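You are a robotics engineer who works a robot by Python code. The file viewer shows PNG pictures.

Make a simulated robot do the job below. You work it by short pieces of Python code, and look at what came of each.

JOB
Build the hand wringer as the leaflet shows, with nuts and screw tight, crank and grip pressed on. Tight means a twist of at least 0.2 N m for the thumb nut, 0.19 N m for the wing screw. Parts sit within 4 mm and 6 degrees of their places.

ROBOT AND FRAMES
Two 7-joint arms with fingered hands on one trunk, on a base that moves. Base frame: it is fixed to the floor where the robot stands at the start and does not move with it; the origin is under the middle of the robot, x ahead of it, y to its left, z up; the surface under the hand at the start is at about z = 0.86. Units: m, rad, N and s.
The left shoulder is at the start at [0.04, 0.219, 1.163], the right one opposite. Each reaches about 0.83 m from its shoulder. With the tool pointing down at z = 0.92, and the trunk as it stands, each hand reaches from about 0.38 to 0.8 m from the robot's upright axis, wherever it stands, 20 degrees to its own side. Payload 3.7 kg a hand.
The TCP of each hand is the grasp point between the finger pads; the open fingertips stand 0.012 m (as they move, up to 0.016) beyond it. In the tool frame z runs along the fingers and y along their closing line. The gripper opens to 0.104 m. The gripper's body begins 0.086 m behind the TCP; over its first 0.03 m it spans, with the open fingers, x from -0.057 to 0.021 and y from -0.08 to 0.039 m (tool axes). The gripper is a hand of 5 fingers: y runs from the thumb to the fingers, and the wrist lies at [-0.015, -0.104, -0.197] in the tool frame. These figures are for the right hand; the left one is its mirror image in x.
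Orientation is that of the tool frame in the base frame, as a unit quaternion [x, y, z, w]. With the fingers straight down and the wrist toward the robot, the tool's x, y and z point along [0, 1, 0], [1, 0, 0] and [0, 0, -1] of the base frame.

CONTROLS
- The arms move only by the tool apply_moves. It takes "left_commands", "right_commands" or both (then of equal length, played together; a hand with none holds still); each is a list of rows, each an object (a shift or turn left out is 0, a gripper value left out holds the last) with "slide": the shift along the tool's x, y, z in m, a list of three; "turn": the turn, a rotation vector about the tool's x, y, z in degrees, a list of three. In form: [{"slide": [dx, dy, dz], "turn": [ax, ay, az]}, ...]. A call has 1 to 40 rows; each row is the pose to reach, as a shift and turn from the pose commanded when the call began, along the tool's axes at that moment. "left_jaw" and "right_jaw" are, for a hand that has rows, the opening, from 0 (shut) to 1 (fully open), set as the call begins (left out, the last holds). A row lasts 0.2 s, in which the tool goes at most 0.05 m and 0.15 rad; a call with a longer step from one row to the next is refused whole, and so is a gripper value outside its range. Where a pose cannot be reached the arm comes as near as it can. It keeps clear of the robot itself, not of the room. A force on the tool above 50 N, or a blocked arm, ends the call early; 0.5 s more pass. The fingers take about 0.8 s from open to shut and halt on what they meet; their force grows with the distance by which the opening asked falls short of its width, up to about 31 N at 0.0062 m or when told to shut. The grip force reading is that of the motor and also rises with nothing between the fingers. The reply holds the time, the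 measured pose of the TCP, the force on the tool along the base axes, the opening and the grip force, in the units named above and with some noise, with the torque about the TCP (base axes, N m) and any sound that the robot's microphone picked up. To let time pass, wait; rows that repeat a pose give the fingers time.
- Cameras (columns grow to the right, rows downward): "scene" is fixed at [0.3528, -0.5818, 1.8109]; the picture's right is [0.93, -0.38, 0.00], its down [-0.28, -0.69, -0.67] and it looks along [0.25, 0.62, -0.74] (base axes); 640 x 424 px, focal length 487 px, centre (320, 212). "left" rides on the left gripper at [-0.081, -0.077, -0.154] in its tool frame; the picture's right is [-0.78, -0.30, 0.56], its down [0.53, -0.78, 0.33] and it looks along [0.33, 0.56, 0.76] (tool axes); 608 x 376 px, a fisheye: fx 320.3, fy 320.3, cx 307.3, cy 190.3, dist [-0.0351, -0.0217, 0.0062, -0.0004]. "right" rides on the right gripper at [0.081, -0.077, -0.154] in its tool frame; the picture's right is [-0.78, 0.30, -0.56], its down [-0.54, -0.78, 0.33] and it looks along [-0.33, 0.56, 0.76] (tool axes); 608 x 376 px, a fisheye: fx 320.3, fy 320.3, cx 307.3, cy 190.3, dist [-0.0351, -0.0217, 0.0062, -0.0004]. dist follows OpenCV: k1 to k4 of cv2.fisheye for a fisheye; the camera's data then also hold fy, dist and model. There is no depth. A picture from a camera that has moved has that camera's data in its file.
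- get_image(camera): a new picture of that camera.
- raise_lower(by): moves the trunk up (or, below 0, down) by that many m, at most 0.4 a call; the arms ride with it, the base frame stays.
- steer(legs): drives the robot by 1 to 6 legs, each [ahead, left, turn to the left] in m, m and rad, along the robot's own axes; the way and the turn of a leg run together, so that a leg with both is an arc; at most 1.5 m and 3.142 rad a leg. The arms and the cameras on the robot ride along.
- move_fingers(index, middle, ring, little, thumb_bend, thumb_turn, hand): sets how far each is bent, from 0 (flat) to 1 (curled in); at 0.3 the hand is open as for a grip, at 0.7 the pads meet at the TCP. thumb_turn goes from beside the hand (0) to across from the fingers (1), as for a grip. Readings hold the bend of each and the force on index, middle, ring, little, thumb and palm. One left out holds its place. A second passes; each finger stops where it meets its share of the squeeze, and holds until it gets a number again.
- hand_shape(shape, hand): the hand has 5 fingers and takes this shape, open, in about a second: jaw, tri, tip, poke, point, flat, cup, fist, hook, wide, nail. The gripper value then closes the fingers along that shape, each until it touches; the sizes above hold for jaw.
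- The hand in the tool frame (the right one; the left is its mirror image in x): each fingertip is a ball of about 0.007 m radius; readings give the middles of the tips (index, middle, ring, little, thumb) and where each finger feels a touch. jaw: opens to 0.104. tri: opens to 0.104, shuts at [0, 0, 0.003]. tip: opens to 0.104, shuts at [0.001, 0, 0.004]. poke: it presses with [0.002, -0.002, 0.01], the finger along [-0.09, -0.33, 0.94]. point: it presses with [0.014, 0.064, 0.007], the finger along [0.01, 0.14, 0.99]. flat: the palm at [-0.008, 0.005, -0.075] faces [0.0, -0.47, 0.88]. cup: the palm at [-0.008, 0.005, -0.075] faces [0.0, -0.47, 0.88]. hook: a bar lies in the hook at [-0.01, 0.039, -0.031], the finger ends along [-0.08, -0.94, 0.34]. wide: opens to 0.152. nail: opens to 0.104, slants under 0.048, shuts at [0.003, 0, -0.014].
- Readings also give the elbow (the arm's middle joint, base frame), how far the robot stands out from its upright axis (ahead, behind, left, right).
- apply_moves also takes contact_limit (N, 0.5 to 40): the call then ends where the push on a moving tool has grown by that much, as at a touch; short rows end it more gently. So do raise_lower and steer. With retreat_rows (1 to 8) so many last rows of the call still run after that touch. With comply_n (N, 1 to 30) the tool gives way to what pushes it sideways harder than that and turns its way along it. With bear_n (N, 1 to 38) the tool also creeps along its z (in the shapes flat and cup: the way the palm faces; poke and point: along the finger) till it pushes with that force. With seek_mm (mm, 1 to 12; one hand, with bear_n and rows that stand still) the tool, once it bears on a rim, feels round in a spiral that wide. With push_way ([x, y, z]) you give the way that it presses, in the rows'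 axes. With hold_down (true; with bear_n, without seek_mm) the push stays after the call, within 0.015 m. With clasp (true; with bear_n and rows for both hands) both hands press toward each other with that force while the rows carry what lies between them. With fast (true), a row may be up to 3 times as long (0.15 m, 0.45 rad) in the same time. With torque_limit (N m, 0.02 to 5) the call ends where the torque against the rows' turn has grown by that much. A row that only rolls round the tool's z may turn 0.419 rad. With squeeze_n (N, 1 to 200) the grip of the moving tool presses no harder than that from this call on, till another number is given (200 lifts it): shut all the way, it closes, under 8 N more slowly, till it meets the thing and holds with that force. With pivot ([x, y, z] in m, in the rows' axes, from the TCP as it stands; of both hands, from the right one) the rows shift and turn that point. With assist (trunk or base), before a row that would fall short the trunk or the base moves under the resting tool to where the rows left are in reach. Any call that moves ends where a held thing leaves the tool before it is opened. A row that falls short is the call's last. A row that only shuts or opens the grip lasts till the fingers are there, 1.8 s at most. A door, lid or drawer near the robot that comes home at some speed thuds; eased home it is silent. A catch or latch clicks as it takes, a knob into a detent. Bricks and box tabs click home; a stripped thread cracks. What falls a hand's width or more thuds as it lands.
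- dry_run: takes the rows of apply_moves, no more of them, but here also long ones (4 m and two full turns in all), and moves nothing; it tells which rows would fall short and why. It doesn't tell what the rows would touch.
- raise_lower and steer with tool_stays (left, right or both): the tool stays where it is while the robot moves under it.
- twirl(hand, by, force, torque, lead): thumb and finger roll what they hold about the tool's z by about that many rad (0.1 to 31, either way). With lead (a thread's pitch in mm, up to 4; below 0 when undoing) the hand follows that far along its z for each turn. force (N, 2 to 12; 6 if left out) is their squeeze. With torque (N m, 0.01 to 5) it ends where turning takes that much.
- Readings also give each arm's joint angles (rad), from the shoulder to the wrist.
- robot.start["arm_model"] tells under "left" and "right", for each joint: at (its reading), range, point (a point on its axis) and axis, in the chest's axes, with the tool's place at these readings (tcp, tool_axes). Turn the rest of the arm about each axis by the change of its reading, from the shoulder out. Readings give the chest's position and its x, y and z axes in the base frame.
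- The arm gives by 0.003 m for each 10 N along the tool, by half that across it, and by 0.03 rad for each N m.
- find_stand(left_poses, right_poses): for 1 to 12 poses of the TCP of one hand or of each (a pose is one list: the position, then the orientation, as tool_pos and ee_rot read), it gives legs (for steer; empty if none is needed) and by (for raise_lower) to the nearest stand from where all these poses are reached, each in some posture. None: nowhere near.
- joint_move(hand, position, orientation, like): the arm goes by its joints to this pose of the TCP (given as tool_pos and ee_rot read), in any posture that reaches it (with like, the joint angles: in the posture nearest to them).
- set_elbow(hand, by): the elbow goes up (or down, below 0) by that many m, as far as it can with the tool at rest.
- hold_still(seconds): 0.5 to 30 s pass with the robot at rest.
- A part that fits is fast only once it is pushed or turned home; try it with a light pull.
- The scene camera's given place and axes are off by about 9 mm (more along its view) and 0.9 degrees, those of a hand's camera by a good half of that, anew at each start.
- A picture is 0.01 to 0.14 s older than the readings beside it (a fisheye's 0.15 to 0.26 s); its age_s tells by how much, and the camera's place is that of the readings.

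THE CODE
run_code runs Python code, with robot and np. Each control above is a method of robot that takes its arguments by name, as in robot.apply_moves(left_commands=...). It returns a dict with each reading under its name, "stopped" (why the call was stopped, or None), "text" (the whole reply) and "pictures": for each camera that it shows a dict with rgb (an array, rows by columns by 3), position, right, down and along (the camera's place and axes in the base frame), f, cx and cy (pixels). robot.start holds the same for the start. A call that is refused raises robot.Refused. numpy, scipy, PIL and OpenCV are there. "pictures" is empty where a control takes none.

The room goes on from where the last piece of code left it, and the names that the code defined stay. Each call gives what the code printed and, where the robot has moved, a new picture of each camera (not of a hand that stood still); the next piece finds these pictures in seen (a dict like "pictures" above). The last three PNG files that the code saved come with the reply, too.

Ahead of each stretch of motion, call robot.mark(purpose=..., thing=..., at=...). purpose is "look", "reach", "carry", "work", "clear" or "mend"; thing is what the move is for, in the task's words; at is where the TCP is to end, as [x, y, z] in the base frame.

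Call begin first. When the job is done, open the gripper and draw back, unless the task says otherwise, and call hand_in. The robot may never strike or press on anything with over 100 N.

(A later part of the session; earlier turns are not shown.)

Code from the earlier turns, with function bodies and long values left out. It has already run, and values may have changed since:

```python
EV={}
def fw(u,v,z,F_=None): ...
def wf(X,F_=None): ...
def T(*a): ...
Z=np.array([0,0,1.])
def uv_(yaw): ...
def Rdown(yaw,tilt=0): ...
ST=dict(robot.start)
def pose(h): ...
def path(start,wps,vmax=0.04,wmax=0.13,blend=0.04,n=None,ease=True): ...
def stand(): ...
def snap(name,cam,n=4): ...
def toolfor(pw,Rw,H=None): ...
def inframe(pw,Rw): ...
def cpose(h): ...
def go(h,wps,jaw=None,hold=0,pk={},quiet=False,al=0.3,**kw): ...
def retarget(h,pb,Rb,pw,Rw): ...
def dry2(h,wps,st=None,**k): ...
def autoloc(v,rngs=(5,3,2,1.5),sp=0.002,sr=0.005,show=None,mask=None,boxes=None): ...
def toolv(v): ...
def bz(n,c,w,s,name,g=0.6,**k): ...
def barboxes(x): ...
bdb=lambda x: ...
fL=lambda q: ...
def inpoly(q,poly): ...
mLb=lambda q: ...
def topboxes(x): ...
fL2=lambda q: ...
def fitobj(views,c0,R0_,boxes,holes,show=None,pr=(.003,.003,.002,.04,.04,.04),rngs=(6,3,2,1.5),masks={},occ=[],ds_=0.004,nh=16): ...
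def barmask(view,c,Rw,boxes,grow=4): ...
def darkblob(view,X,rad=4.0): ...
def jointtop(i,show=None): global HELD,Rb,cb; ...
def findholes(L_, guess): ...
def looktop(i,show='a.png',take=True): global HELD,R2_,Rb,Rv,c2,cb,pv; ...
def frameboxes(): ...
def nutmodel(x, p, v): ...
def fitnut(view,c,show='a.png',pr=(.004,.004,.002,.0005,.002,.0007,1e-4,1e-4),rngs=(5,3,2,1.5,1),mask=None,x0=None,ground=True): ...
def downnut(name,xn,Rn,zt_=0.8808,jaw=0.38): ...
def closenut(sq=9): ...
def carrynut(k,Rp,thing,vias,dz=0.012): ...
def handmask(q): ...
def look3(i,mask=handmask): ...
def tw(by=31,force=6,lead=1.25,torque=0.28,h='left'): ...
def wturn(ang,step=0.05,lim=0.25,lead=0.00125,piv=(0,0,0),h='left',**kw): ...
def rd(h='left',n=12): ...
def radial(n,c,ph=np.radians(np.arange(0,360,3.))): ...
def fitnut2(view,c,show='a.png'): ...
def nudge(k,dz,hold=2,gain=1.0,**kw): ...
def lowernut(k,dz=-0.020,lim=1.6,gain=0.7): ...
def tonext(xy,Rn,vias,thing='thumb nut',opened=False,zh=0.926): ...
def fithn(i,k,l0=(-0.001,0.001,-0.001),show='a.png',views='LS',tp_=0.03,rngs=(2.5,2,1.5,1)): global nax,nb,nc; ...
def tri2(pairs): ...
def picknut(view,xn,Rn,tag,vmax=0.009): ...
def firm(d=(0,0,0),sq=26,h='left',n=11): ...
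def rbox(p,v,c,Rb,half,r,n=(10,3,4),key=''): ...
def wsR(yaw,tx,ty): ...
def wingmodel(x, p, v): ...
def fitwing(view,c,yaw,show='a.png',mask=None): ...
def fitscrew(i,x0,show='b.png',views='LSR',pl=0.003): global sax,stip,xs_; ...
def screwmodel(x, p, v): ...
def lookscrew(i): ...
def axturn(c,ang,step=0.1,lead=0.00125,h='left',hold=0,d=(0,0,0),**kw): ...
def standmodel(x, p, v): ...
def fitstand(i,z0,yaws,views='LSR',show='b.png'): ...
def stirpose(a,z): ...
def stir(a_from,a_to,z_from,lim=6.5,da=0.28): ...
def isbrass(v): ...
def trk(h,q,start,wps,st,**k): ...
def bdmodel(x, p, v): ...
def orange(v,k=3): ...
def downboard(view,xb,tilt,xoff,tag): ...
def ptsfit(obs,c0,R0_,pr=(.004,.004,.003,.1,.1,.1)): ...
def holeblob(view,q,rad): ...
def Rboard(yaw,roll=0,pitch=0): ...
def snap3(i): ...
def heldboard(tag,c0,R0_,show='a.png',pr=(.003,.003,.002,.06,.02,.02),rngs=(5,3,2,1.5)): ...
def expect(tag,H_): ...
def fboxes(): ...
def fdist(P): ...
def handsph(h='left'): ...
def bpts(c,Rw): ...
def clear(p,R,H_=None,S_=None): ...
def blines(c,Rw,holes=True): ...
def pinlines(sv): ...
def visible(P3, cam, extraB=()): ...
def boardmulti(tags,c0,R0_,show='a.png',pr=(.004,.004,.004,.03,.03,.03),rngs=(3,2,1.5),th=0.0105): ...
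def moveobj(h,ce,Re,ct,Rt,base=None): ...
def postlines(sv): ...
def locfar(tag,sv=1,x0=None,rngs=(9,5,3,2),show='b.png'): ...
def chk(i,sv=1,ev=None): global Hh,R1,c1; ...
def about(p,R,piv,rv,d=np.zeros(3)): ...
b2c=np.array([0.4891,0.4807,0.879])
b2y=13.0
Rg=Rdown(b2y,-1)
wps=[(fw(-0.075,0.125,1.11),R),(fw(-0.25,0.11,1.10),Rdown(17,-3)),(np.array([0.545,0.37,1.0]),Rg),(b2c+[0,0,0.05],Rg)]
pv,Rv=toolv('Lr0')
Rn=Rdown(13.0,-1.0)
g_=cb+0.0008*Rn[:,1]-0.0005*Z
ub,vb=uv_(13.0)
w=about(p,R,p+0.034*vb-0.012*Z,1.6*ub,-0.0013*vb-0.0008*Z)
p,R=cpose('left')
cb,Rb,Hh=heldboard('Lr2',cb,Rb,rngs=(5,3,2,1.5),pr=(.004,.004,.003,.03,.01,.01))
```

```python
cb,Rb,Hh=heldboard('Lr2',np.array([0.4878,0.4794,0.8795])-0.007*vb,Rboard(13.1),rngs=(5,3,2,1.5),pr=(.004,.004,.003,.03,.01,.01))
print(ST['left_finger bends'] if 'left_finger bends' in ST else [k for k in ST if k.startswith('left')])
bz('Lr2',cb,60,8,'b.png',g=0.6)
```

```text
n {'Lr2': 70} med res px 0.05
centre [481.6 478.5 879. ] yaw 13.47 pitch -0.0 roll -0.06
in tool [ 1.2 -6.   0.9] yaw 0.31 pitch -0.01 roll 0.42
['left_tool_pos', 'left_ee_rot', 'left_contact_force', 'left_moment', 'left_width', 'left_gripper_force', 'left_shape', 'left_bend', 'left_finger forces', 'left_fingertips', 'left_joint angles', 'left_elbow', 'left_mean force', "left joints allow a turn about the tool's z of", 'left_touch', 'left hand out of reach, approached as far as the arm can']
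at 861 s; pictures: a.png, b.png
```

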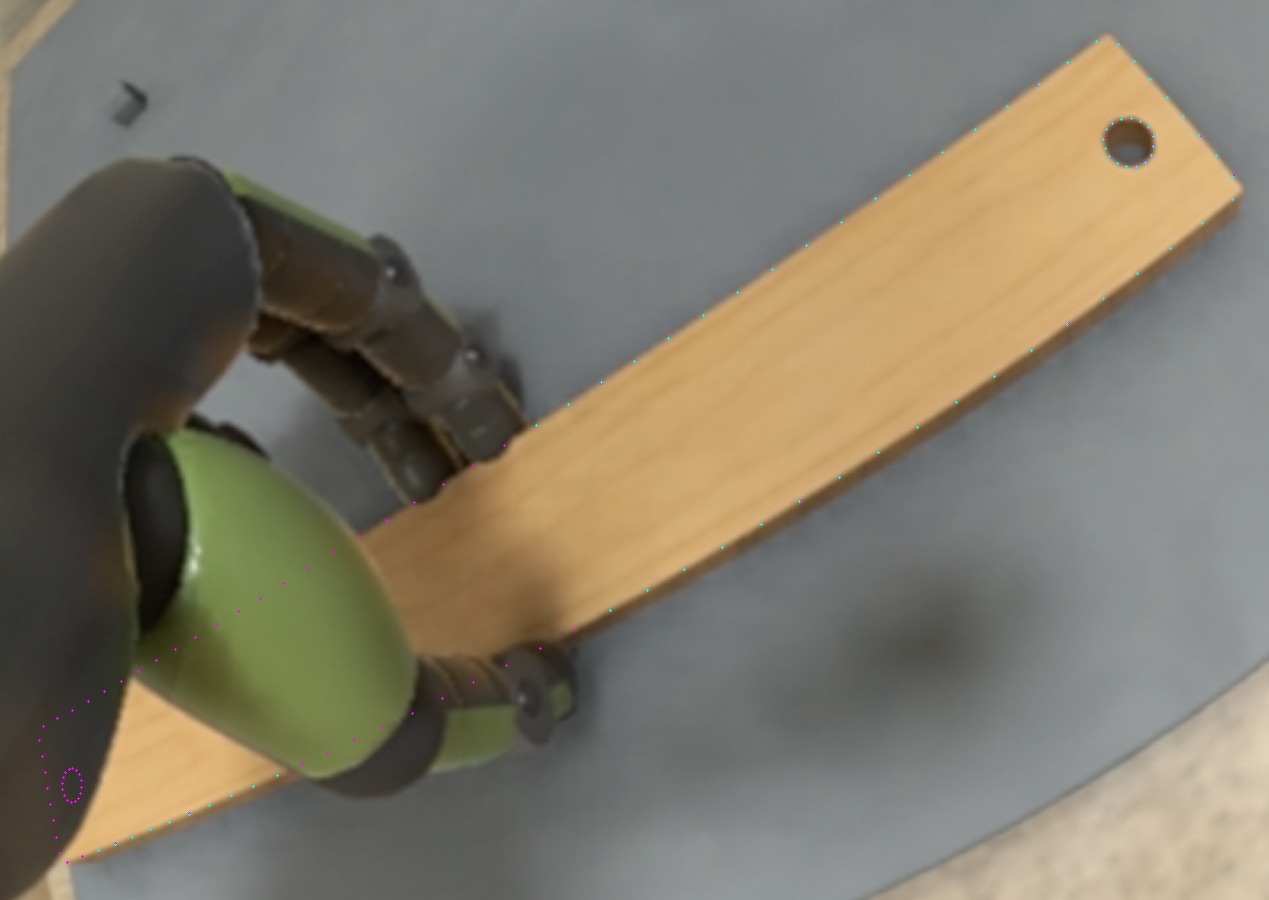

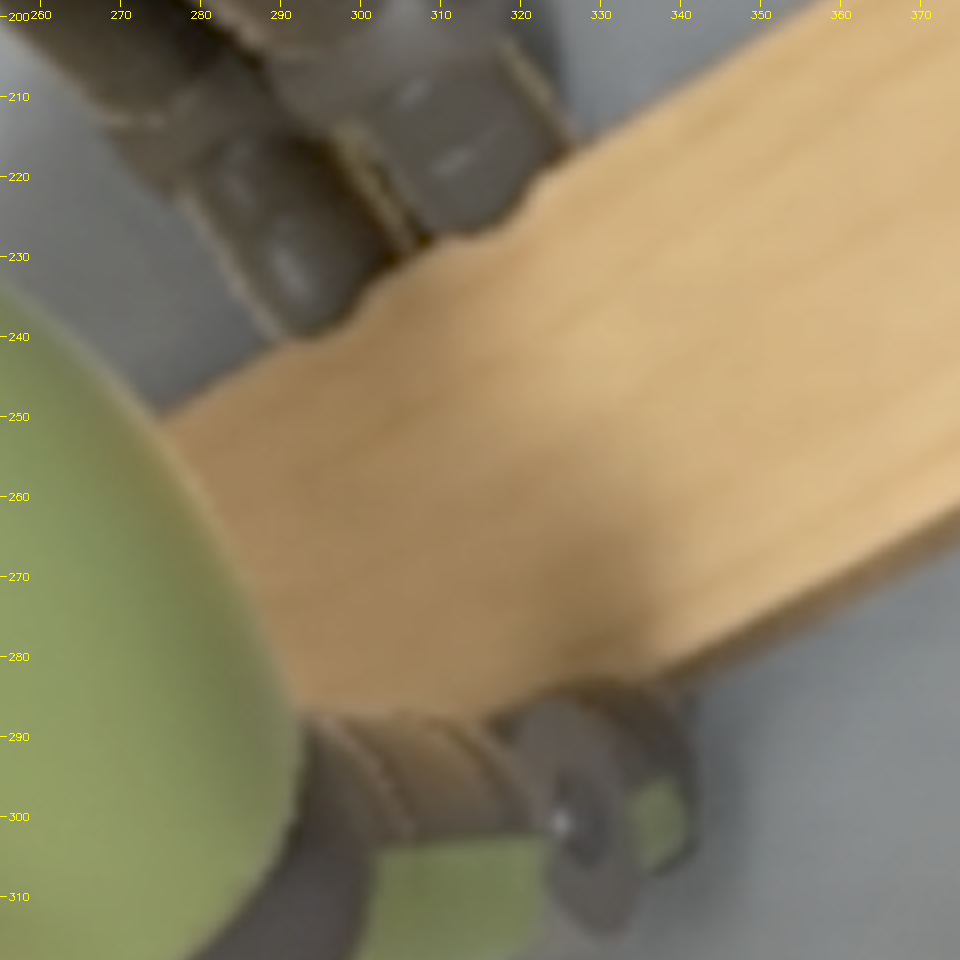

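```python
p,R=pose('left')
robot.mark(purpose='reach',thing='board',at=[float(a) for a in p])
w=about(p,R,p-0.032*vb-0.012*Z,-2.2*ub)
r=go('left',[w],pk=dict(vmax=0.002,wmax=0.012),hold=4,al=0,bear_n=11); print(ST['left_fingertips'],ST['left_touch'])
snap('Lr3','left'); EV.pop('Lr3',None)
cb,Rb,Hh=heldboard('Lr3',cb,Rb,rngs=(5,3,2,1.5),pr=(.004,.004,.003,.03,.01,.01))
p,R=pose('left')
robot.mark(purpose='carry',thing='board',at=[float(a) for a in p+0.03*Z])
r=go('left',[(p+0.008*Z,R),(p+0.03*Z,R)],pk=dict(vmax=0.008),hold=3,al=0); print(ST['left_fingertips'],ST['left_touch'])
snap('Lr4','left'); EV.pop('Lr4',None)
cb,Rb,Hh=heldboard('Lr4',*expect('Lr4',Hh),rngs=(8,5,3,2,1.5),pr=(.003,.003,.002,.03,.03,.03))
```

```text
>> left_mean force: [-2.12, 0.8, 11.5] | left_touch: [[-0.0079, 0.0135, 0.007], [0.0089, 0.0132, 0.0043], -, -, [0.0018, -0.0277, 0.0031]] | right_mean force: [-0.25, -0.16, -0.15] | left joints allow a turn about the tool's z of: [2.967, -2.793]
left t 862.6 p [0.4885, 0.4783, 0.8793] F [-2.4, 1.1, 12.1] M [0.03, -0.14, 0.09] w 0.031 ff [21.9, 9.0, 0.0, 0.1, 19.3, 0.0] q [1.943, 1.838, -2.11, 1.852, 1.208, -0.824, 0.377]
  err mm [ 1.5  0.6 -0.1] deg [-0.1  -1.23 -0.15]
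[[-0.0094, 0.0164, 0.0032], [0.0081, 0.0166, 0.0031], [0.0251, -0.0045, -0.0659], [0.0365, -0.0045, -0.0714], [0.0008, -0.0335, 0.0029]] [[-0.0079, 0.0135, 0.007], [0.0089, 0.0132, 0.0043], None, None, [0.0018, -0.0277, 0.0031]]
n {'Lr3': 70} med res px 0.05
centre [481.  479.8 878.7] yaw 12.68 pitch -0.06 roll -0.35
in tool [ 1.5 -6.7  0.8] yaw -0.49 pitch 0.17 roll -0.38
  >> left_mean force: [0.21, -0.01, -0.95] | left_touch: [[-0.0092, 0.0131, 0.0042], [0.009, 0.0121, 0.004], -, -, [0.0003, -0.0269, 0.0036]] | right_mean force: [0.15, 0.02, 0.07] | left joints allow a turn about the tool's z of: [2.967, -2.793]
left t 864.5 p [0.4882, 0.4808, 0.9043] F [-0.2, -0.3, -0.5] M [0.03, 0.0, 0.04] w 0.0296 ff [8.3, 8.6, 0.0, 0.0, 16.9, 0.0] q [1.946, 1.847, -2.023, 1.868, 1.251, -0.92, 0.344]
  err mm [-0.3  2.5 -5. ] deg [-0.    0.73 -0.  ]
[[-0.0089, 0.0184, 0.0045], [0.0087, 0.0172, 0.0041], [0.0251, -0.0045, -0.0659], [0.0365, -0.0045, -0.0714], [0.0005, -0.0323, 0.0038]] [[-0.0092, 0.0131, 0.0042], [0.009, 0.0121, 0.004], None, None, [0.0003, -0.0269, 0.0036]]
n {'Lr4': 70} med res px 0.05
centre [482.  480.9 903.3] yaw 12.42 pitch -0.14 roll -1.74
in tool [ 1.2 -5.8  1.1] yaw -0.58 pitch 0.13 roll 0.28
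at 865 s; pictures: scene, left, a.png
```

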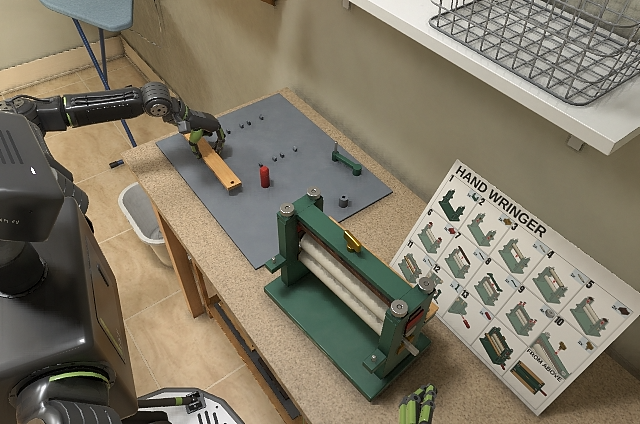

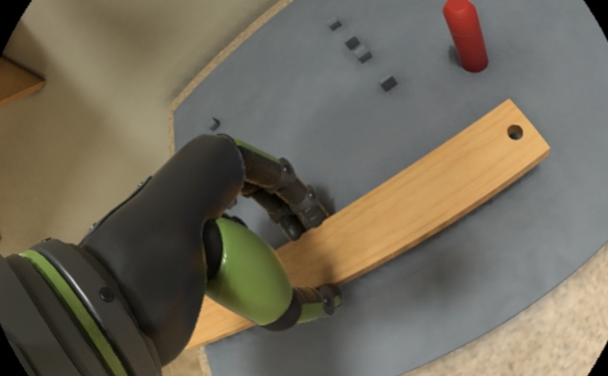

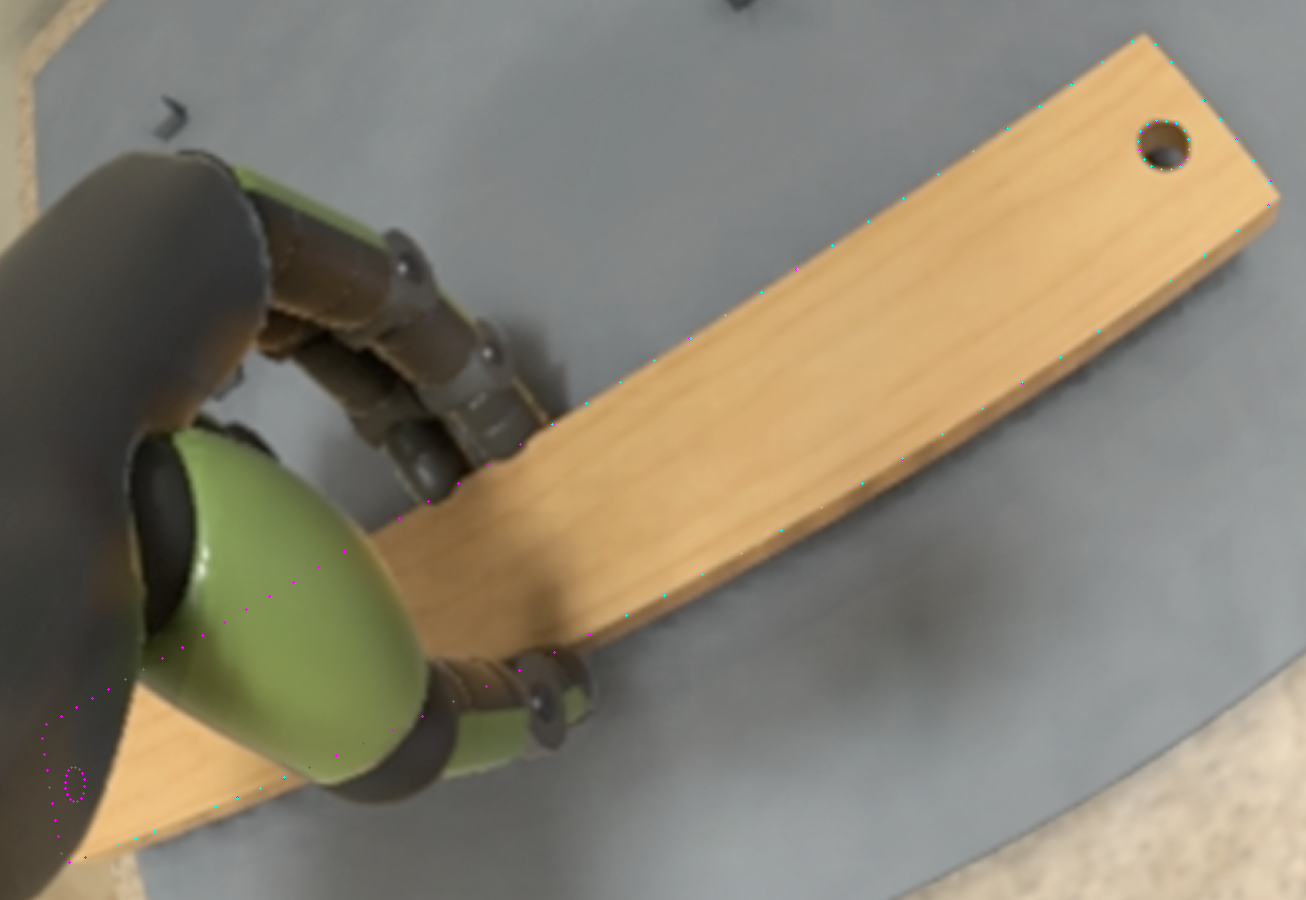

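```python
HB=Hh
def W(c,yaw,roll): return toolfor(np.array(c,float),Rboard(yaw,roll,0),HB)
low=[W([0.49,0.47,0.99],13,0),W(fw(-0.33,-0.07,1.04),17,3),W(fw(-0.15,-0.088,1.04),19,6),W(fw(0,-0.088,1.035),19,8)]
print('low',dry2('left',low,vmax=0.04))
top=[W([0.50,0.46,0.98],13,0),W(fw(-0.46,0.09,1.08),15,0),W(fw(-0.31,0.07,1.175),17,0),W(fw(-0.03,-0.01,1.18),19,3),W(fw(0,-0.10,1.16),19,7),W(fw(0,-0.095,1.06),19,8),W(fw(0,-0.086,1.030),19,8)]
print('top',dry2('left',top,vmax=0.04))
for a,b in path(cpose('left'),top,vmax=0.04)[::1]: print(np.round(wf(a)*1000),clear(a,b,HB))
```

```text
low left hand would fall short: row 9, 10, 11, 12, 13, 14, 15 (row 9: joint 4 at its end (1 is at the shoulder); short by 0.027 m and 0.017 rad; another posture of the arm reaches the last pose; with assist the robot looks for a place
top every row is in reach
[-591.   64.  927.] hand [(347.1, 'nutsL', 34), (349.4, 'postL', 34)] board [(278.4, 'base'), (288.3, 'postL')]
[-577.   69.  963.] hand [(332.6, 'nutsL', 34), (336.0, 'postL', 34)] board [(271.8, 'base'), (274.7, 'brkL')]
[-556.   74.  994.] hand [(312.2, 'nutsL', 34), (316.9, 'postL', 34)] board [(253.5, 'brkL'), (254.7, 'postL')]
[-528.   81. 1020.] hand [(286.6, 'nutsL', 34), (292.7, 'postL', 34)] board [(226.5, 'brkL'), (227.5, 'postL')]
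[-499.   87. 1046.] hand [(263.1, 'nutsL', 34), (270.7, 'postL', 34)] board [(199.2, 'postL'), (202.2, 'brkL')]
[-469.   92. 1071.] hand [(242.9, 'nutsL', 34), (252.1, 'postL', 34)] board [(169.4, 'postL'), (170.2, 'nutsL')]
[-438.   93. 1094.] hand [(224.9, 'nutsL', 34), (235.7, 'postL', 34)] board [(135.2, 'nutsL'), (137.8, 'postL')]
[-405.   89. 1115.] hand [(210.1, 'nutsL', 34), (222.4, 'postL', 34)] board [(101.2, 'nutsL'), (104.5, 'postL')]
[-372.   84. 1136.] hand [(201.2, 'nutsL', 34), (213.5, 'postL', 0)] board [(67.9, 'nutsL'), (73.2, 'postL')]
[-339.   80. 1157.] hand [(178.1, 'nutsL', 0), (184.9, 'postL', 0)] board [(41.7, 'nutsL'), (53.8, 'postL')]
[-304.   73. 1172.] hand [(147.9, 'nutsL', 0), (156.7, 'postL', 0)] board [(38.3, 'nutsL'), (53.3, 'postL')]
[-267.   64. 1177.] hand [(114.5, 'nutsL', 0), (125.0, 'postL', 0)] board [(43.1, 'nutsL'), (58.1, 'postL')]
[-230.   53. 1178.] hand [(81.2, 'nutsL', 0), (93.8, 'postL', 0)] board [(43.6, 'nutsL'), (58.6, 'postL')]
[-192.   42. 1178.] hand [(55.3, 'nutsL', 0), (70.3, 'postL', 0)] board [(30.2, 'wing'), (44.1, 'nutsL')]
[-154.   32. 1179.] hand [(46.1, 'nutsL', 14), (61.1, 'postL', 14)] board [(26.7, 'wing'), (44.7, 'nutsL')]
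[-116.   21. 1180.] hand [(47.4, 'nutsL', 14), (61.6, 'top', 14)] board [(27.2, 'wing'), (45.2, 'nutsL')]
[ -78.   10. 1180.] hand [(55.3, 'wing', 0), (60.2, 'nutsL', 5)] board [(28.3, 'wing'), (45.8, 'nutsL')]
[ -43.   -4. 1180.] hand [(33.2, 'wing', 0), (62.5, 'top', 14)] board [(29.2, 'wing'), (45.2, 'nutsL')]
[ -21.  -30. 1176.] hand [(26.7, 'wing', 0), (59.6, 'top', 5)] board [(25.7, 'wing'), (40.4, 'nutsL')]
[  -8.  -66. 1167.] hand [(32.4, 'wing', 0), (55.3, 'top', 5)] board [(35.3, 'nutsL'), (35.3, 'nutsR')]
[  -1.  -88. 1148.] hand [(43.0, 'wing', 1), (51.0, 'top', 0)] board [(27.0, 'nutsL'), (27.0, 'nutsR')]
[   1.  -92. 1113.] hand [(37.0, 'top', 1), (38.0, 'wing', 2)] board [(25.7, 'nutsL'), (25.7, 'nutsR')]
[   1.  -90. 1077.] hand [(25.6, 'top', 2), (34.0, 'wing', 2)] board [(25.9, 'postR'), (26.0, 'postL')]
[   1.  -84. 1045.] hand [(19.1, 'top', 2), (25.7, 'wood', 2)] board [(20.6, 'postL'), (20.6, 'postR')]
[   1.  -80. 1032.] hand [(20.5, 'top', 2), (21.8, 'wood', 2)] board [(16.6, 'postR'), (16.7, 'postL')]
at 865 s; pictures: scene
```

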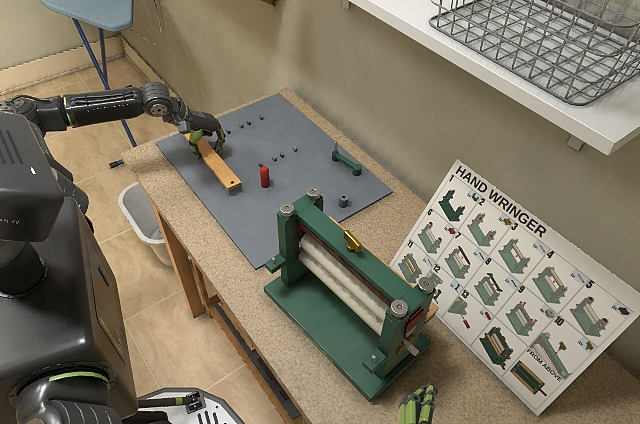

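```python
for v1,v2,v3 in((0.04,-0.03,-0.09),(0.06,-0.01,-0.075),(0.07,0.0,-0.05)):
    top=[W([0.50,0.46,0.98],13,0),W(fw(-0.46,0.085,1.085),15,0),W(fw(-0.32,v1,1.17),17,-2),W(fw(-0.19,v2,1.175),19,-2),W(fw(-0.06,v3,1.17),19,2),W(fw(-0.005,-0.10,1.13),19,6),W(fw(0,-0.095,1.06),19,8),W(fw(0,-0.086,1.030),19,8)]
    print(v1,v2,v3,dry2('left',top,vmax=0.04))
    q,emax,worst,els=trk('left',np.array(ST['left_joint angles']),cpose('left'),top,stand(),vmax=0.04); print(np.round(q,2),emax,worst)
```

```text
0.04 -0.03 -0.09 every row is in reach
[ 2.09 -0.06 -1.84  1.78  1.35 -1.6   2.14] 0 (np.float64(0.27), array([ 2.28,  0.39, -1.62,  1.87,  1.62, -1.73,  1.76]))
0.06 -0.01 -0.075 every row is in reach
[ 2.08 -0.06 -1.83  1.78  1.35 -1.61  2.14] 0 (np.float64(0.28), array([ 2.26,  0.38, -1.63,  1.83,  1.59, -1.72,  1.72]))
0.07 0.0 -0.05 every row is in reach
[ 2.07 -0.06 -1.82  1.78  1.34 -1.62  2.14] 0 (np.float64(0.29), array([ 2.24,  0.25, -1.64,  1.72,  1.55, -1.71,  1.74]))
at 865 s; pictures: scene
```

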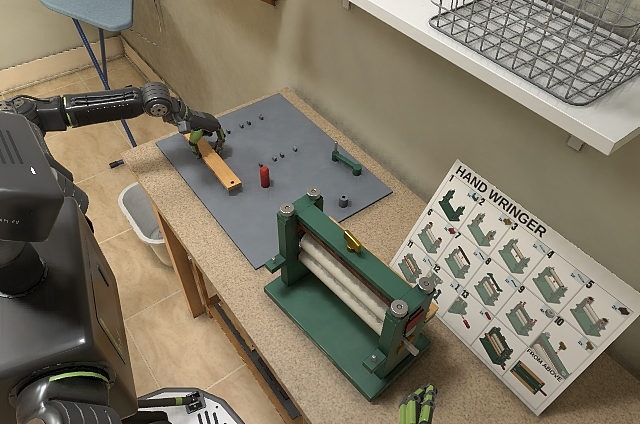

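```python
top=[W([0.50,0.46,0.98],13,0),W(fw(-0.46,0.085,1.085),15,0),W(fw(-0.32,0.04,1.172),17,-2),W(fw(-0.19,-0.03,1.178),19,-2),W(fw(-0.06,-0.09,1.172),19,2),W(fw(-0.005,-0.10,1.13),19,6),W(fw(0,-0.095,1.06),19,8),W(fw(0,-0.088,1.032),19,8)]
print(min((float(clear(a,b,HB).split('board [(')[1].split(',')[0]),i) for i,(a,b) in enumerate(path(cpose('left'),top[:6],vmax=0.02))))
robot.mark(purpose='carry',thing='board',at=[float(a) for a in top[-1][0]])
r=go('left',top[:2],pk=dict(vmax=0.028),hold=1,al=0); print(ST['left_fingertips'],ST['left_touch'])
snap('Lr5','left'); EV.pop('Lr5',None)
cb,Rb,Hh=heldboard('Lr5',*expect('Lr5',HB),rngs=(8,5,3,2,1.5),pr=(.003,.003,.002,.03,.03,.03))
```

```text
(26.6, 28)
  >> left_touch: [[-0.0093, 0.0144, 0.0039], [0.0077, 0.0137, 0.0034], -, -, [0.0009, -0.0261, 0.003]] | left joints allow a turn about the tool's z of: [2.618, -2.269]
left t 867.7 p [0.5618, 0.3562, 1.0851] F [-0.2, 0.1, 0.6] M [0.04, -0.02, 0.02] w 0.0294 ff [9.3, 8.8, 0.0, 0.0, 18.3, 0.0] q [2.042, 1.445, -1.649, 1.95, 1.325, -1.438, 0.754]
  err mm [-0.1 -2.2 -1. ] deg [ 0.06  0.31 -0.47]
[[-0.0089, 0.0184, 0.0045], [0.0087, 0.0172, 0.0041], [0.0251, -0.0045, -0.0659], [0.0365, -0.0045, -0.0714], [0.0008, -0.0306, 0.003]] [[-0.0093, 0.0144, 0.0039], [0.0077, 0.0137, 0.0034], None, None, [0.0009, -0.0261, 0.003]]
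n {'Lr5': 70} med res px 0.07
centre [ 558.1  356.9 1084.5] yaw 14.54 pitch 0.05 roll -0.94
in tool [ 1.3 -5.2  1.2] yaw -0.61 pitch -0.03 roll 0.91
at 868 s; pictures: scene, left, a.png
```

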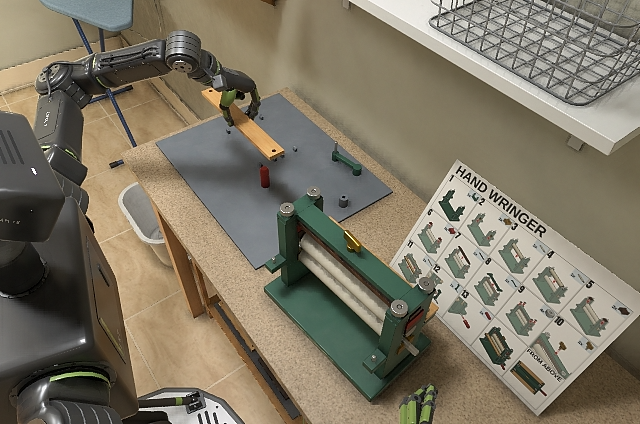

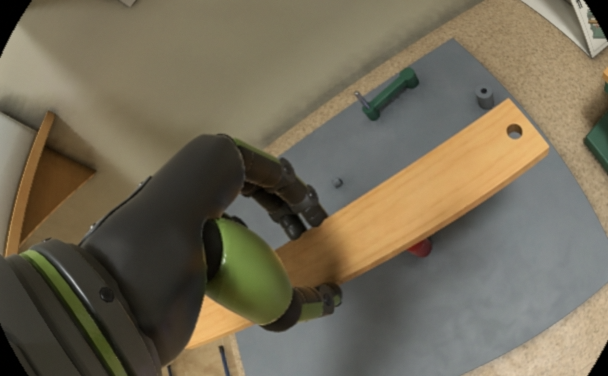

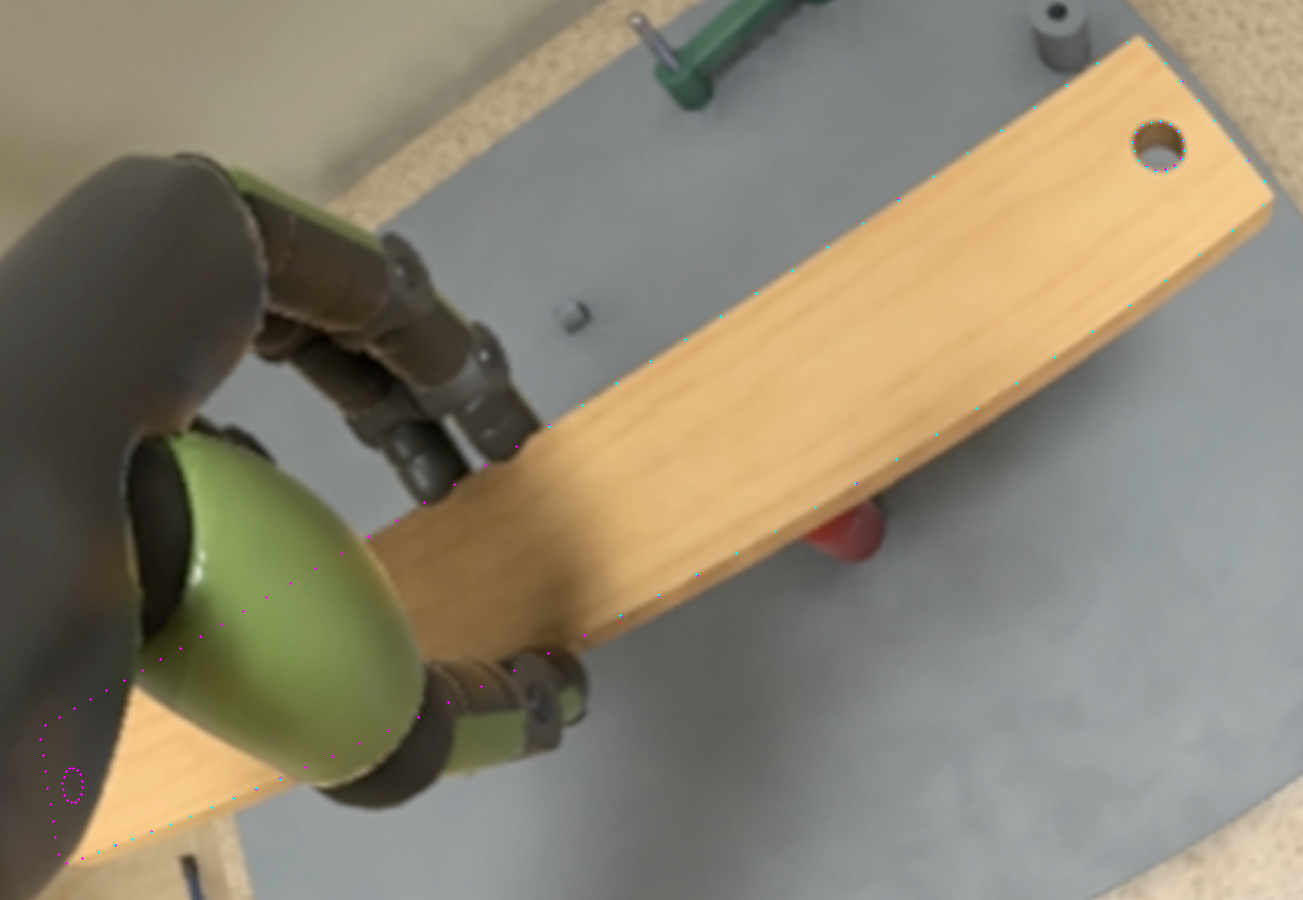

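```python
HB=Hh
top=[W(fw(-0.32,0.04,1.172),17,-2),W(fw(-0.19,-0.03,1.178),19,-2),W(fw(-0.06,-0.09,1.172),19,2),W(fw(-0.005,-0.10,1.13),19,6),W(fw(0,-0.095,1.06),19,7),W(fw(0,-0.086,1.030),19,7)]
print(dry2('left',top,vmax=0.024))
r=go('left',top,pk=dict(vmax=0.024),hold=2,al=0); print(ST['left_fingertips'],ST['left_touch'])
snap3('r6'); EV['Rr6']=EV['Rq6'].copy()
cb,Rb,Hh=heldboard('Lr6',*expect('Lr6',HB),rngs=(8,5,3,2,1.5),pr=(.003,.003,.002,.03,.03,.03)); inframe(cb,Rb)
```

```text
every row is in reach
  >> left_mean force: [-0.14, -0.07, -0.77] | left_touch: [[-0.01, 0.0143, 0.0039], [0.0086, 0.0141, 0.0049], -, -, [0.0002, -0.0258, 0.0029]] | right_mean force: [-0.04, 0.16, 0.16] | left joints allow a turn about the tool's z of: [4.014, -1.396]
left t 874.3 p [0.5495, -0.1345, 1.0291] F [-0.8, 0.4, -1.8] M [0.02, 0.0, 0.01] w 0.0288 ff [9.3, 8.8, 0.0, 0.1, 18.1, 0.0] q [1.934, -0.031, -1.705, 1.785, 1.229, -1.768, 2.101]
  err mm [ 0.4 -2.3 -2.8] deg [ 0.07  0.12 -0.1 ]
[[-0.0099, 0.0182, 0.0045], [0.0088, 0.018, 0.0039], [0.0251, -0.0045, -0.0659], [0.0365, -0.0045, -0.0714], [0.0001, -0.0308, 0.0035]] [[-0.01, 0.0143, 0.0039], [0.0086, 0.0141, 0.0049], None, None, [0.0002, -0.0258, 0.0029]]
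n {'Lr6': 57} med res px 0.23
centre [ 543.  -137.1 1028.2] yaw 20.48 pitch -1.37 roll 8.05
in tool [ 0.1 -6.3  0.5] yaw 0.86 pitch 1.43 roll -0.29
  in frame mm [   3.9  -88.3 1028.2] rot u,v,z deg [8.  1.5 1.4]
at 874 s; pictures: scene, left, a.png
```

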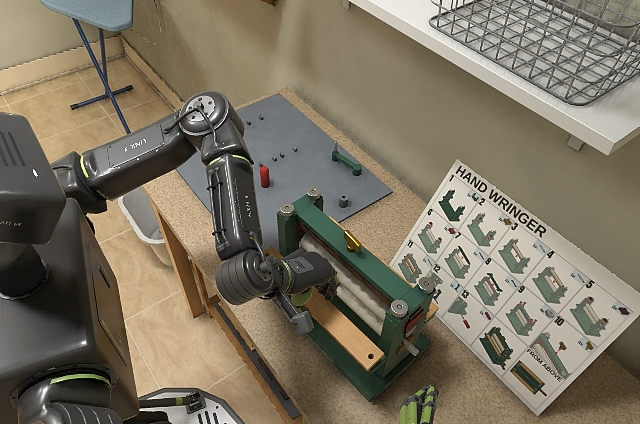

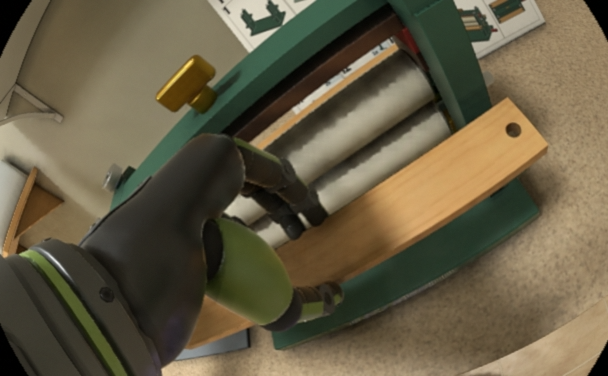

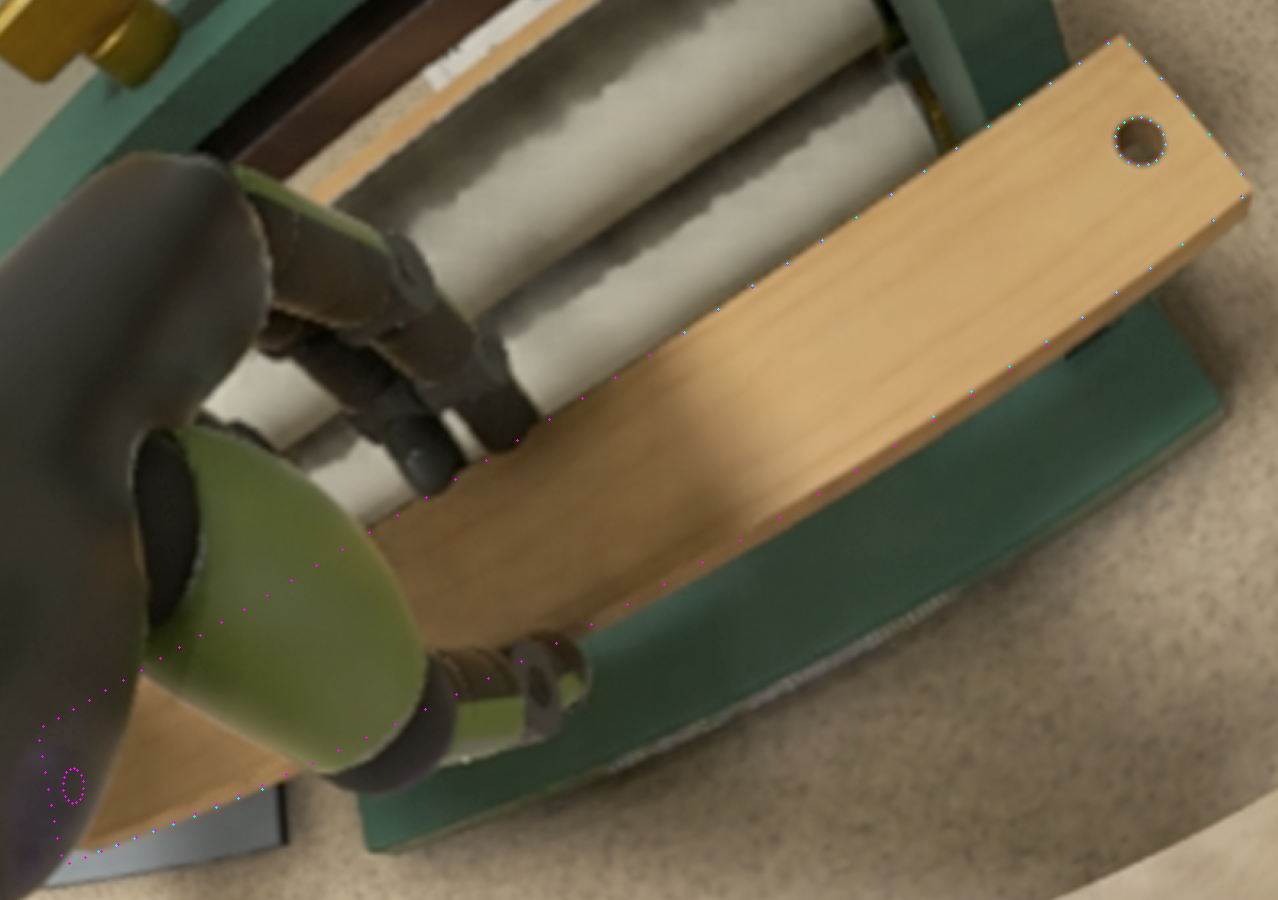

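```python
autoloc('Lr6',rngs=(8,5,3,2,1.5),mask=handmask,sp=0.003,sr=0.004,show='a.png')
c0,R0=expect('Lr6',HB); inframe(c0,R0)
c1,R1=boardmulti(['Lr6'],c0,R0,show='b.png',th=0.0095,rngs=(2,1.5,1.5))
c2,R2=boardmulti(['Sr6','Rr6'],c0,R0,show='c.png',th=0.0095)
c3,R3=boardmulti(['Lr6','Sr6','Rr6'],c1,R1,show='c.png',th=0.0095,rngs=(2,1.5,1.5))
```

```text
Lr6 n 50 EV mm [-0.6 -0.6 -1.7] deg [-0.07  0.06  0.09] med px 0.16
  in frame mm [   3.   -88.2 1025.8] rot u,v,z deg [ 6.8  0.1 -0.1]
n {'Lr6': 92} med res px 0.11
  in frame mm [   3.5  -87.4 1025.3] rot u,v,z deg [6.2 0.3 0.3]
  holes [-136.3  -88.1 1025.9] [ 143.3  -86.6 1024.7]
n {'Sr6': 89, 'Rr6': 26} med res px 0.31
  in frame mm [   1.6  -86.5 1024.4] rot u,v,z deg [6.5 0.2 0.6]
  holes [-138.2  -88.  1025. ] [ 141.4  -85.  1023.9]
n {'Lr6': 93, 'Sr6': 69, 'Rr6': 26} med res px 0.21
  in frame mm [   3.6  -87.7 1025.9] rot u,v,z deg [6.4 0.7 0.5]
  holes [-136.2  -88.9 1027.5] [ 143.4  -86.5 1024.4]
at 874 s; pictures: a.png, b.png, c.png
```

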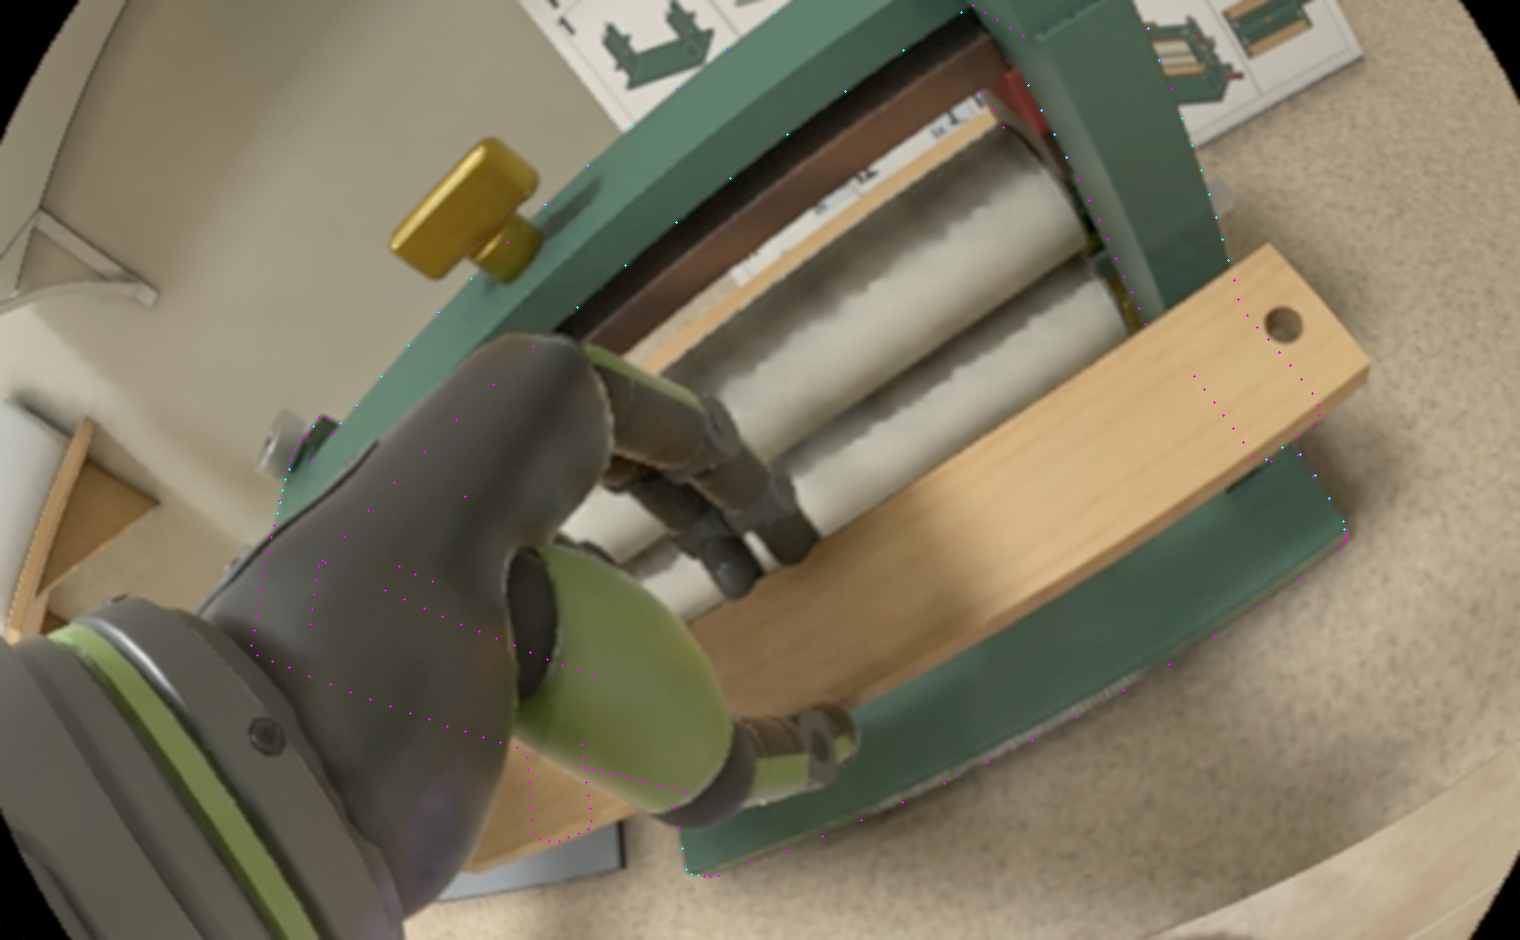

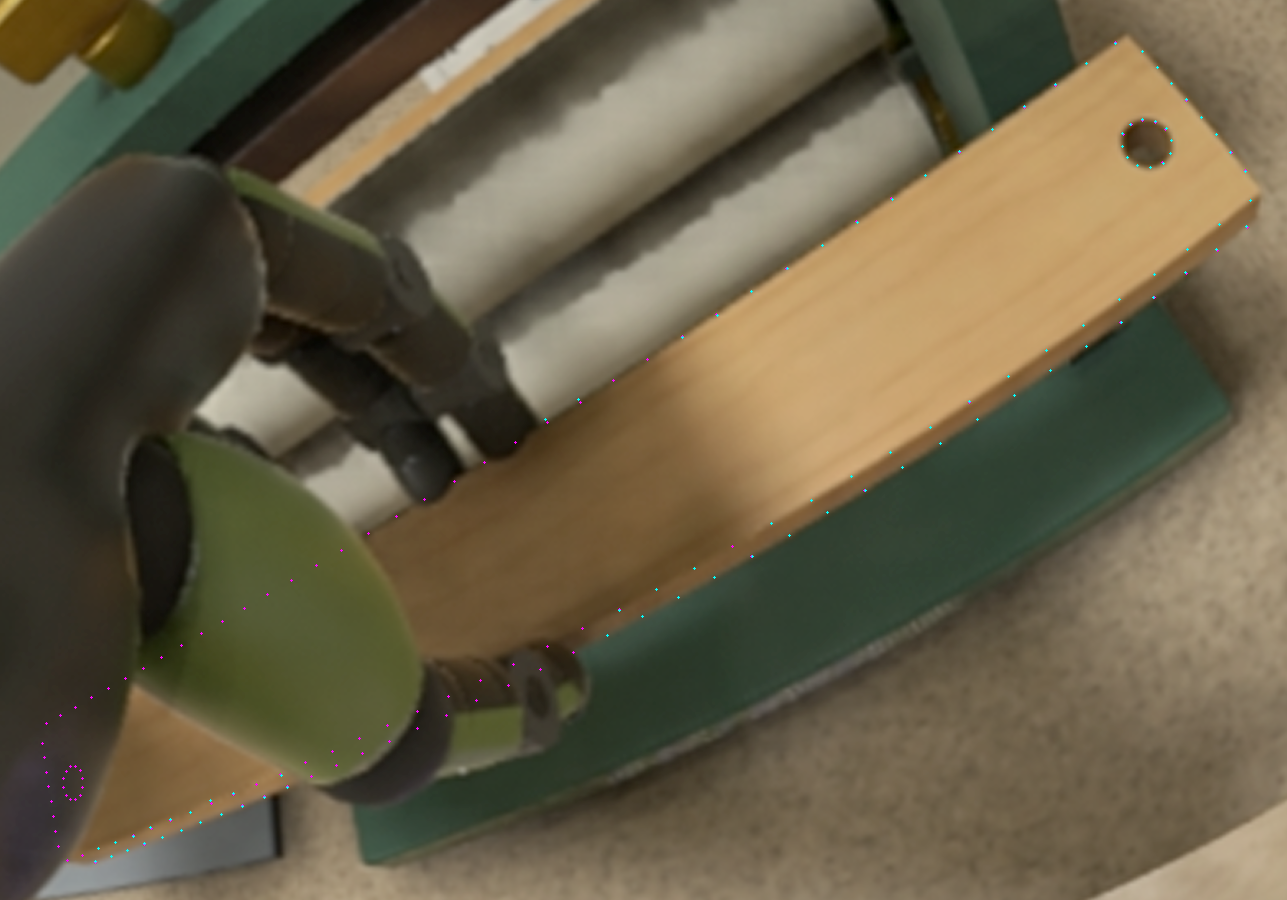

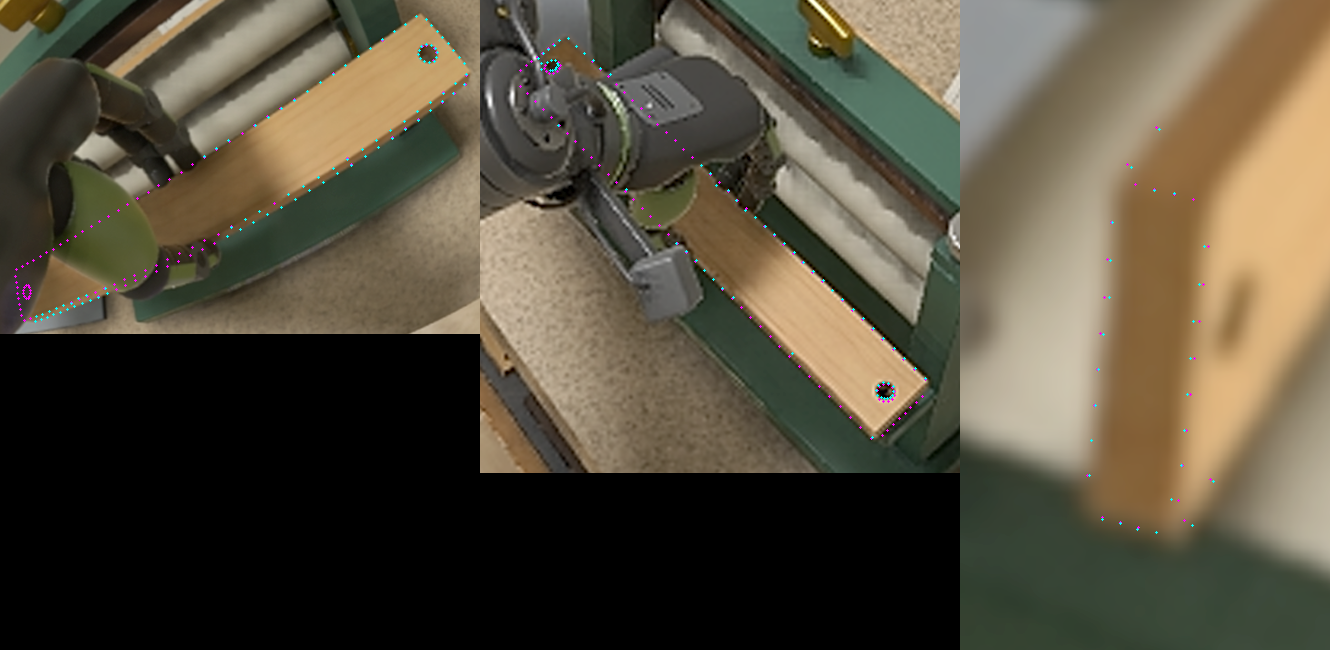

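```python
ce=fw(0.0026,-0.0872,1.025); Re=Rboard(19.4,6.3,-0.3)
w=retarget('left',ce,Re,fw(0,-0.0725,1.0110),Rboard(19,6.5,0))
print(np.round(wf(w[0])*1000,1),clear(*w),dry2('left',[w],vmax=0.006))
robot.mark(purpose='carry',thing='board',at=[float(a) for a in w[0]])
r=go('left',[w],pk=dict(vmax=0.005),hold=3,al=0,contact_limit=2)
def chk2(i,c0,R0):
    snap3(i); EV['R'+i]=EV['Rq6'].copy()
    autoloc('L'+i,rngs=(8,5,3,2,1.5),mask=handmask,sp=0.003,sr=0.004)
    a=boardmulti(['L'+i],*expect('L'+i,HB),show=None,th=0.0095,rngs=(2,1.5,1.5))
    b=boardmulti(['S'+i,'R'+i],c0,R0,show=None,th=0.0095)
    return boardmulti(['L'+i,'S'+i,'R'+i],*a,show='c.png',th=0.0095,rngs=(2,1.5,1.5))
pv,Rv=toolv('Lr6'); HB=dict(p=Rv.T@(c1-pv),R=Rv.T@R1)
c3,R3=chk2('r7',fw(0,-0.0725,1.011),Rboard(19,6.5,0))
```

```text
[  -1.3  -66.3 1017.9] hand [(4.8, 'up', 1), (7.7, 'wood', 2)] every row is in reach
  >> left_mean force: [0.32, -0.32, -1.08] | left_touch: [[-0.0094, 0.0133, 0.0041], [0.0088, 0.0137, 0.0041], -, -, [0.0, -0.0263, 0.0028]] | right_mean force: [0.13, -0.14, -0.11] | left joints allow a turn about the tool's z of: [4.189, -1.396]
left t 876.3 p [0.5622, -0.1271, 1.0143] F [-0.2, -0.2, -0.3] M [0.0, -0.02, -0.04] w 0.0288 ff [9.3, 8.7, 0.0, 0.1, 18.2, 0.0] q [1.906, -0.009, -1.738, 1.784, 1.183, -1.737, 2.093]
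  err mm [ 0.1 -2.1 -3.6] deg [0.18 0.06 0.28]
Lr7 n 53 EV mm [-0.5 -1.3 -0.4] deg [0.02 0.02 0.25] med px 0.15
n {'Lr7': 94} med res px 0.1
  in frame mm [  -0.1  -71.6 1012.2] rot u,v,z deg [ 6.3 -0.1  0.4]
  holes [-139.9  -72.6 1012. ] [ 139.7  -70.7 1012.4]
n {'Sr7': 80, 'Rr7': 22} med res px 0.27
  in frame mm [  -1.   -71.7 1011.2] rot u,v,z deg [ 6.3 -0.2  0.5]
  holes [-140.8  -72.9 1010.7] [ 138.8  -70.5 1011.7]
n {'Lr7': 94, 'Sr7': 78, 'Rr7': 23} med res px 0.22
  in frame mm [  -0.   -71.8 1012.4] rot u,v,z deg [6.3 0.1 0.4]
  holes [-139.8  -72.9 1012.5] [ 139.8  -70.7 1012.2]
at 876 s; pictures: scene, left, c.png
```

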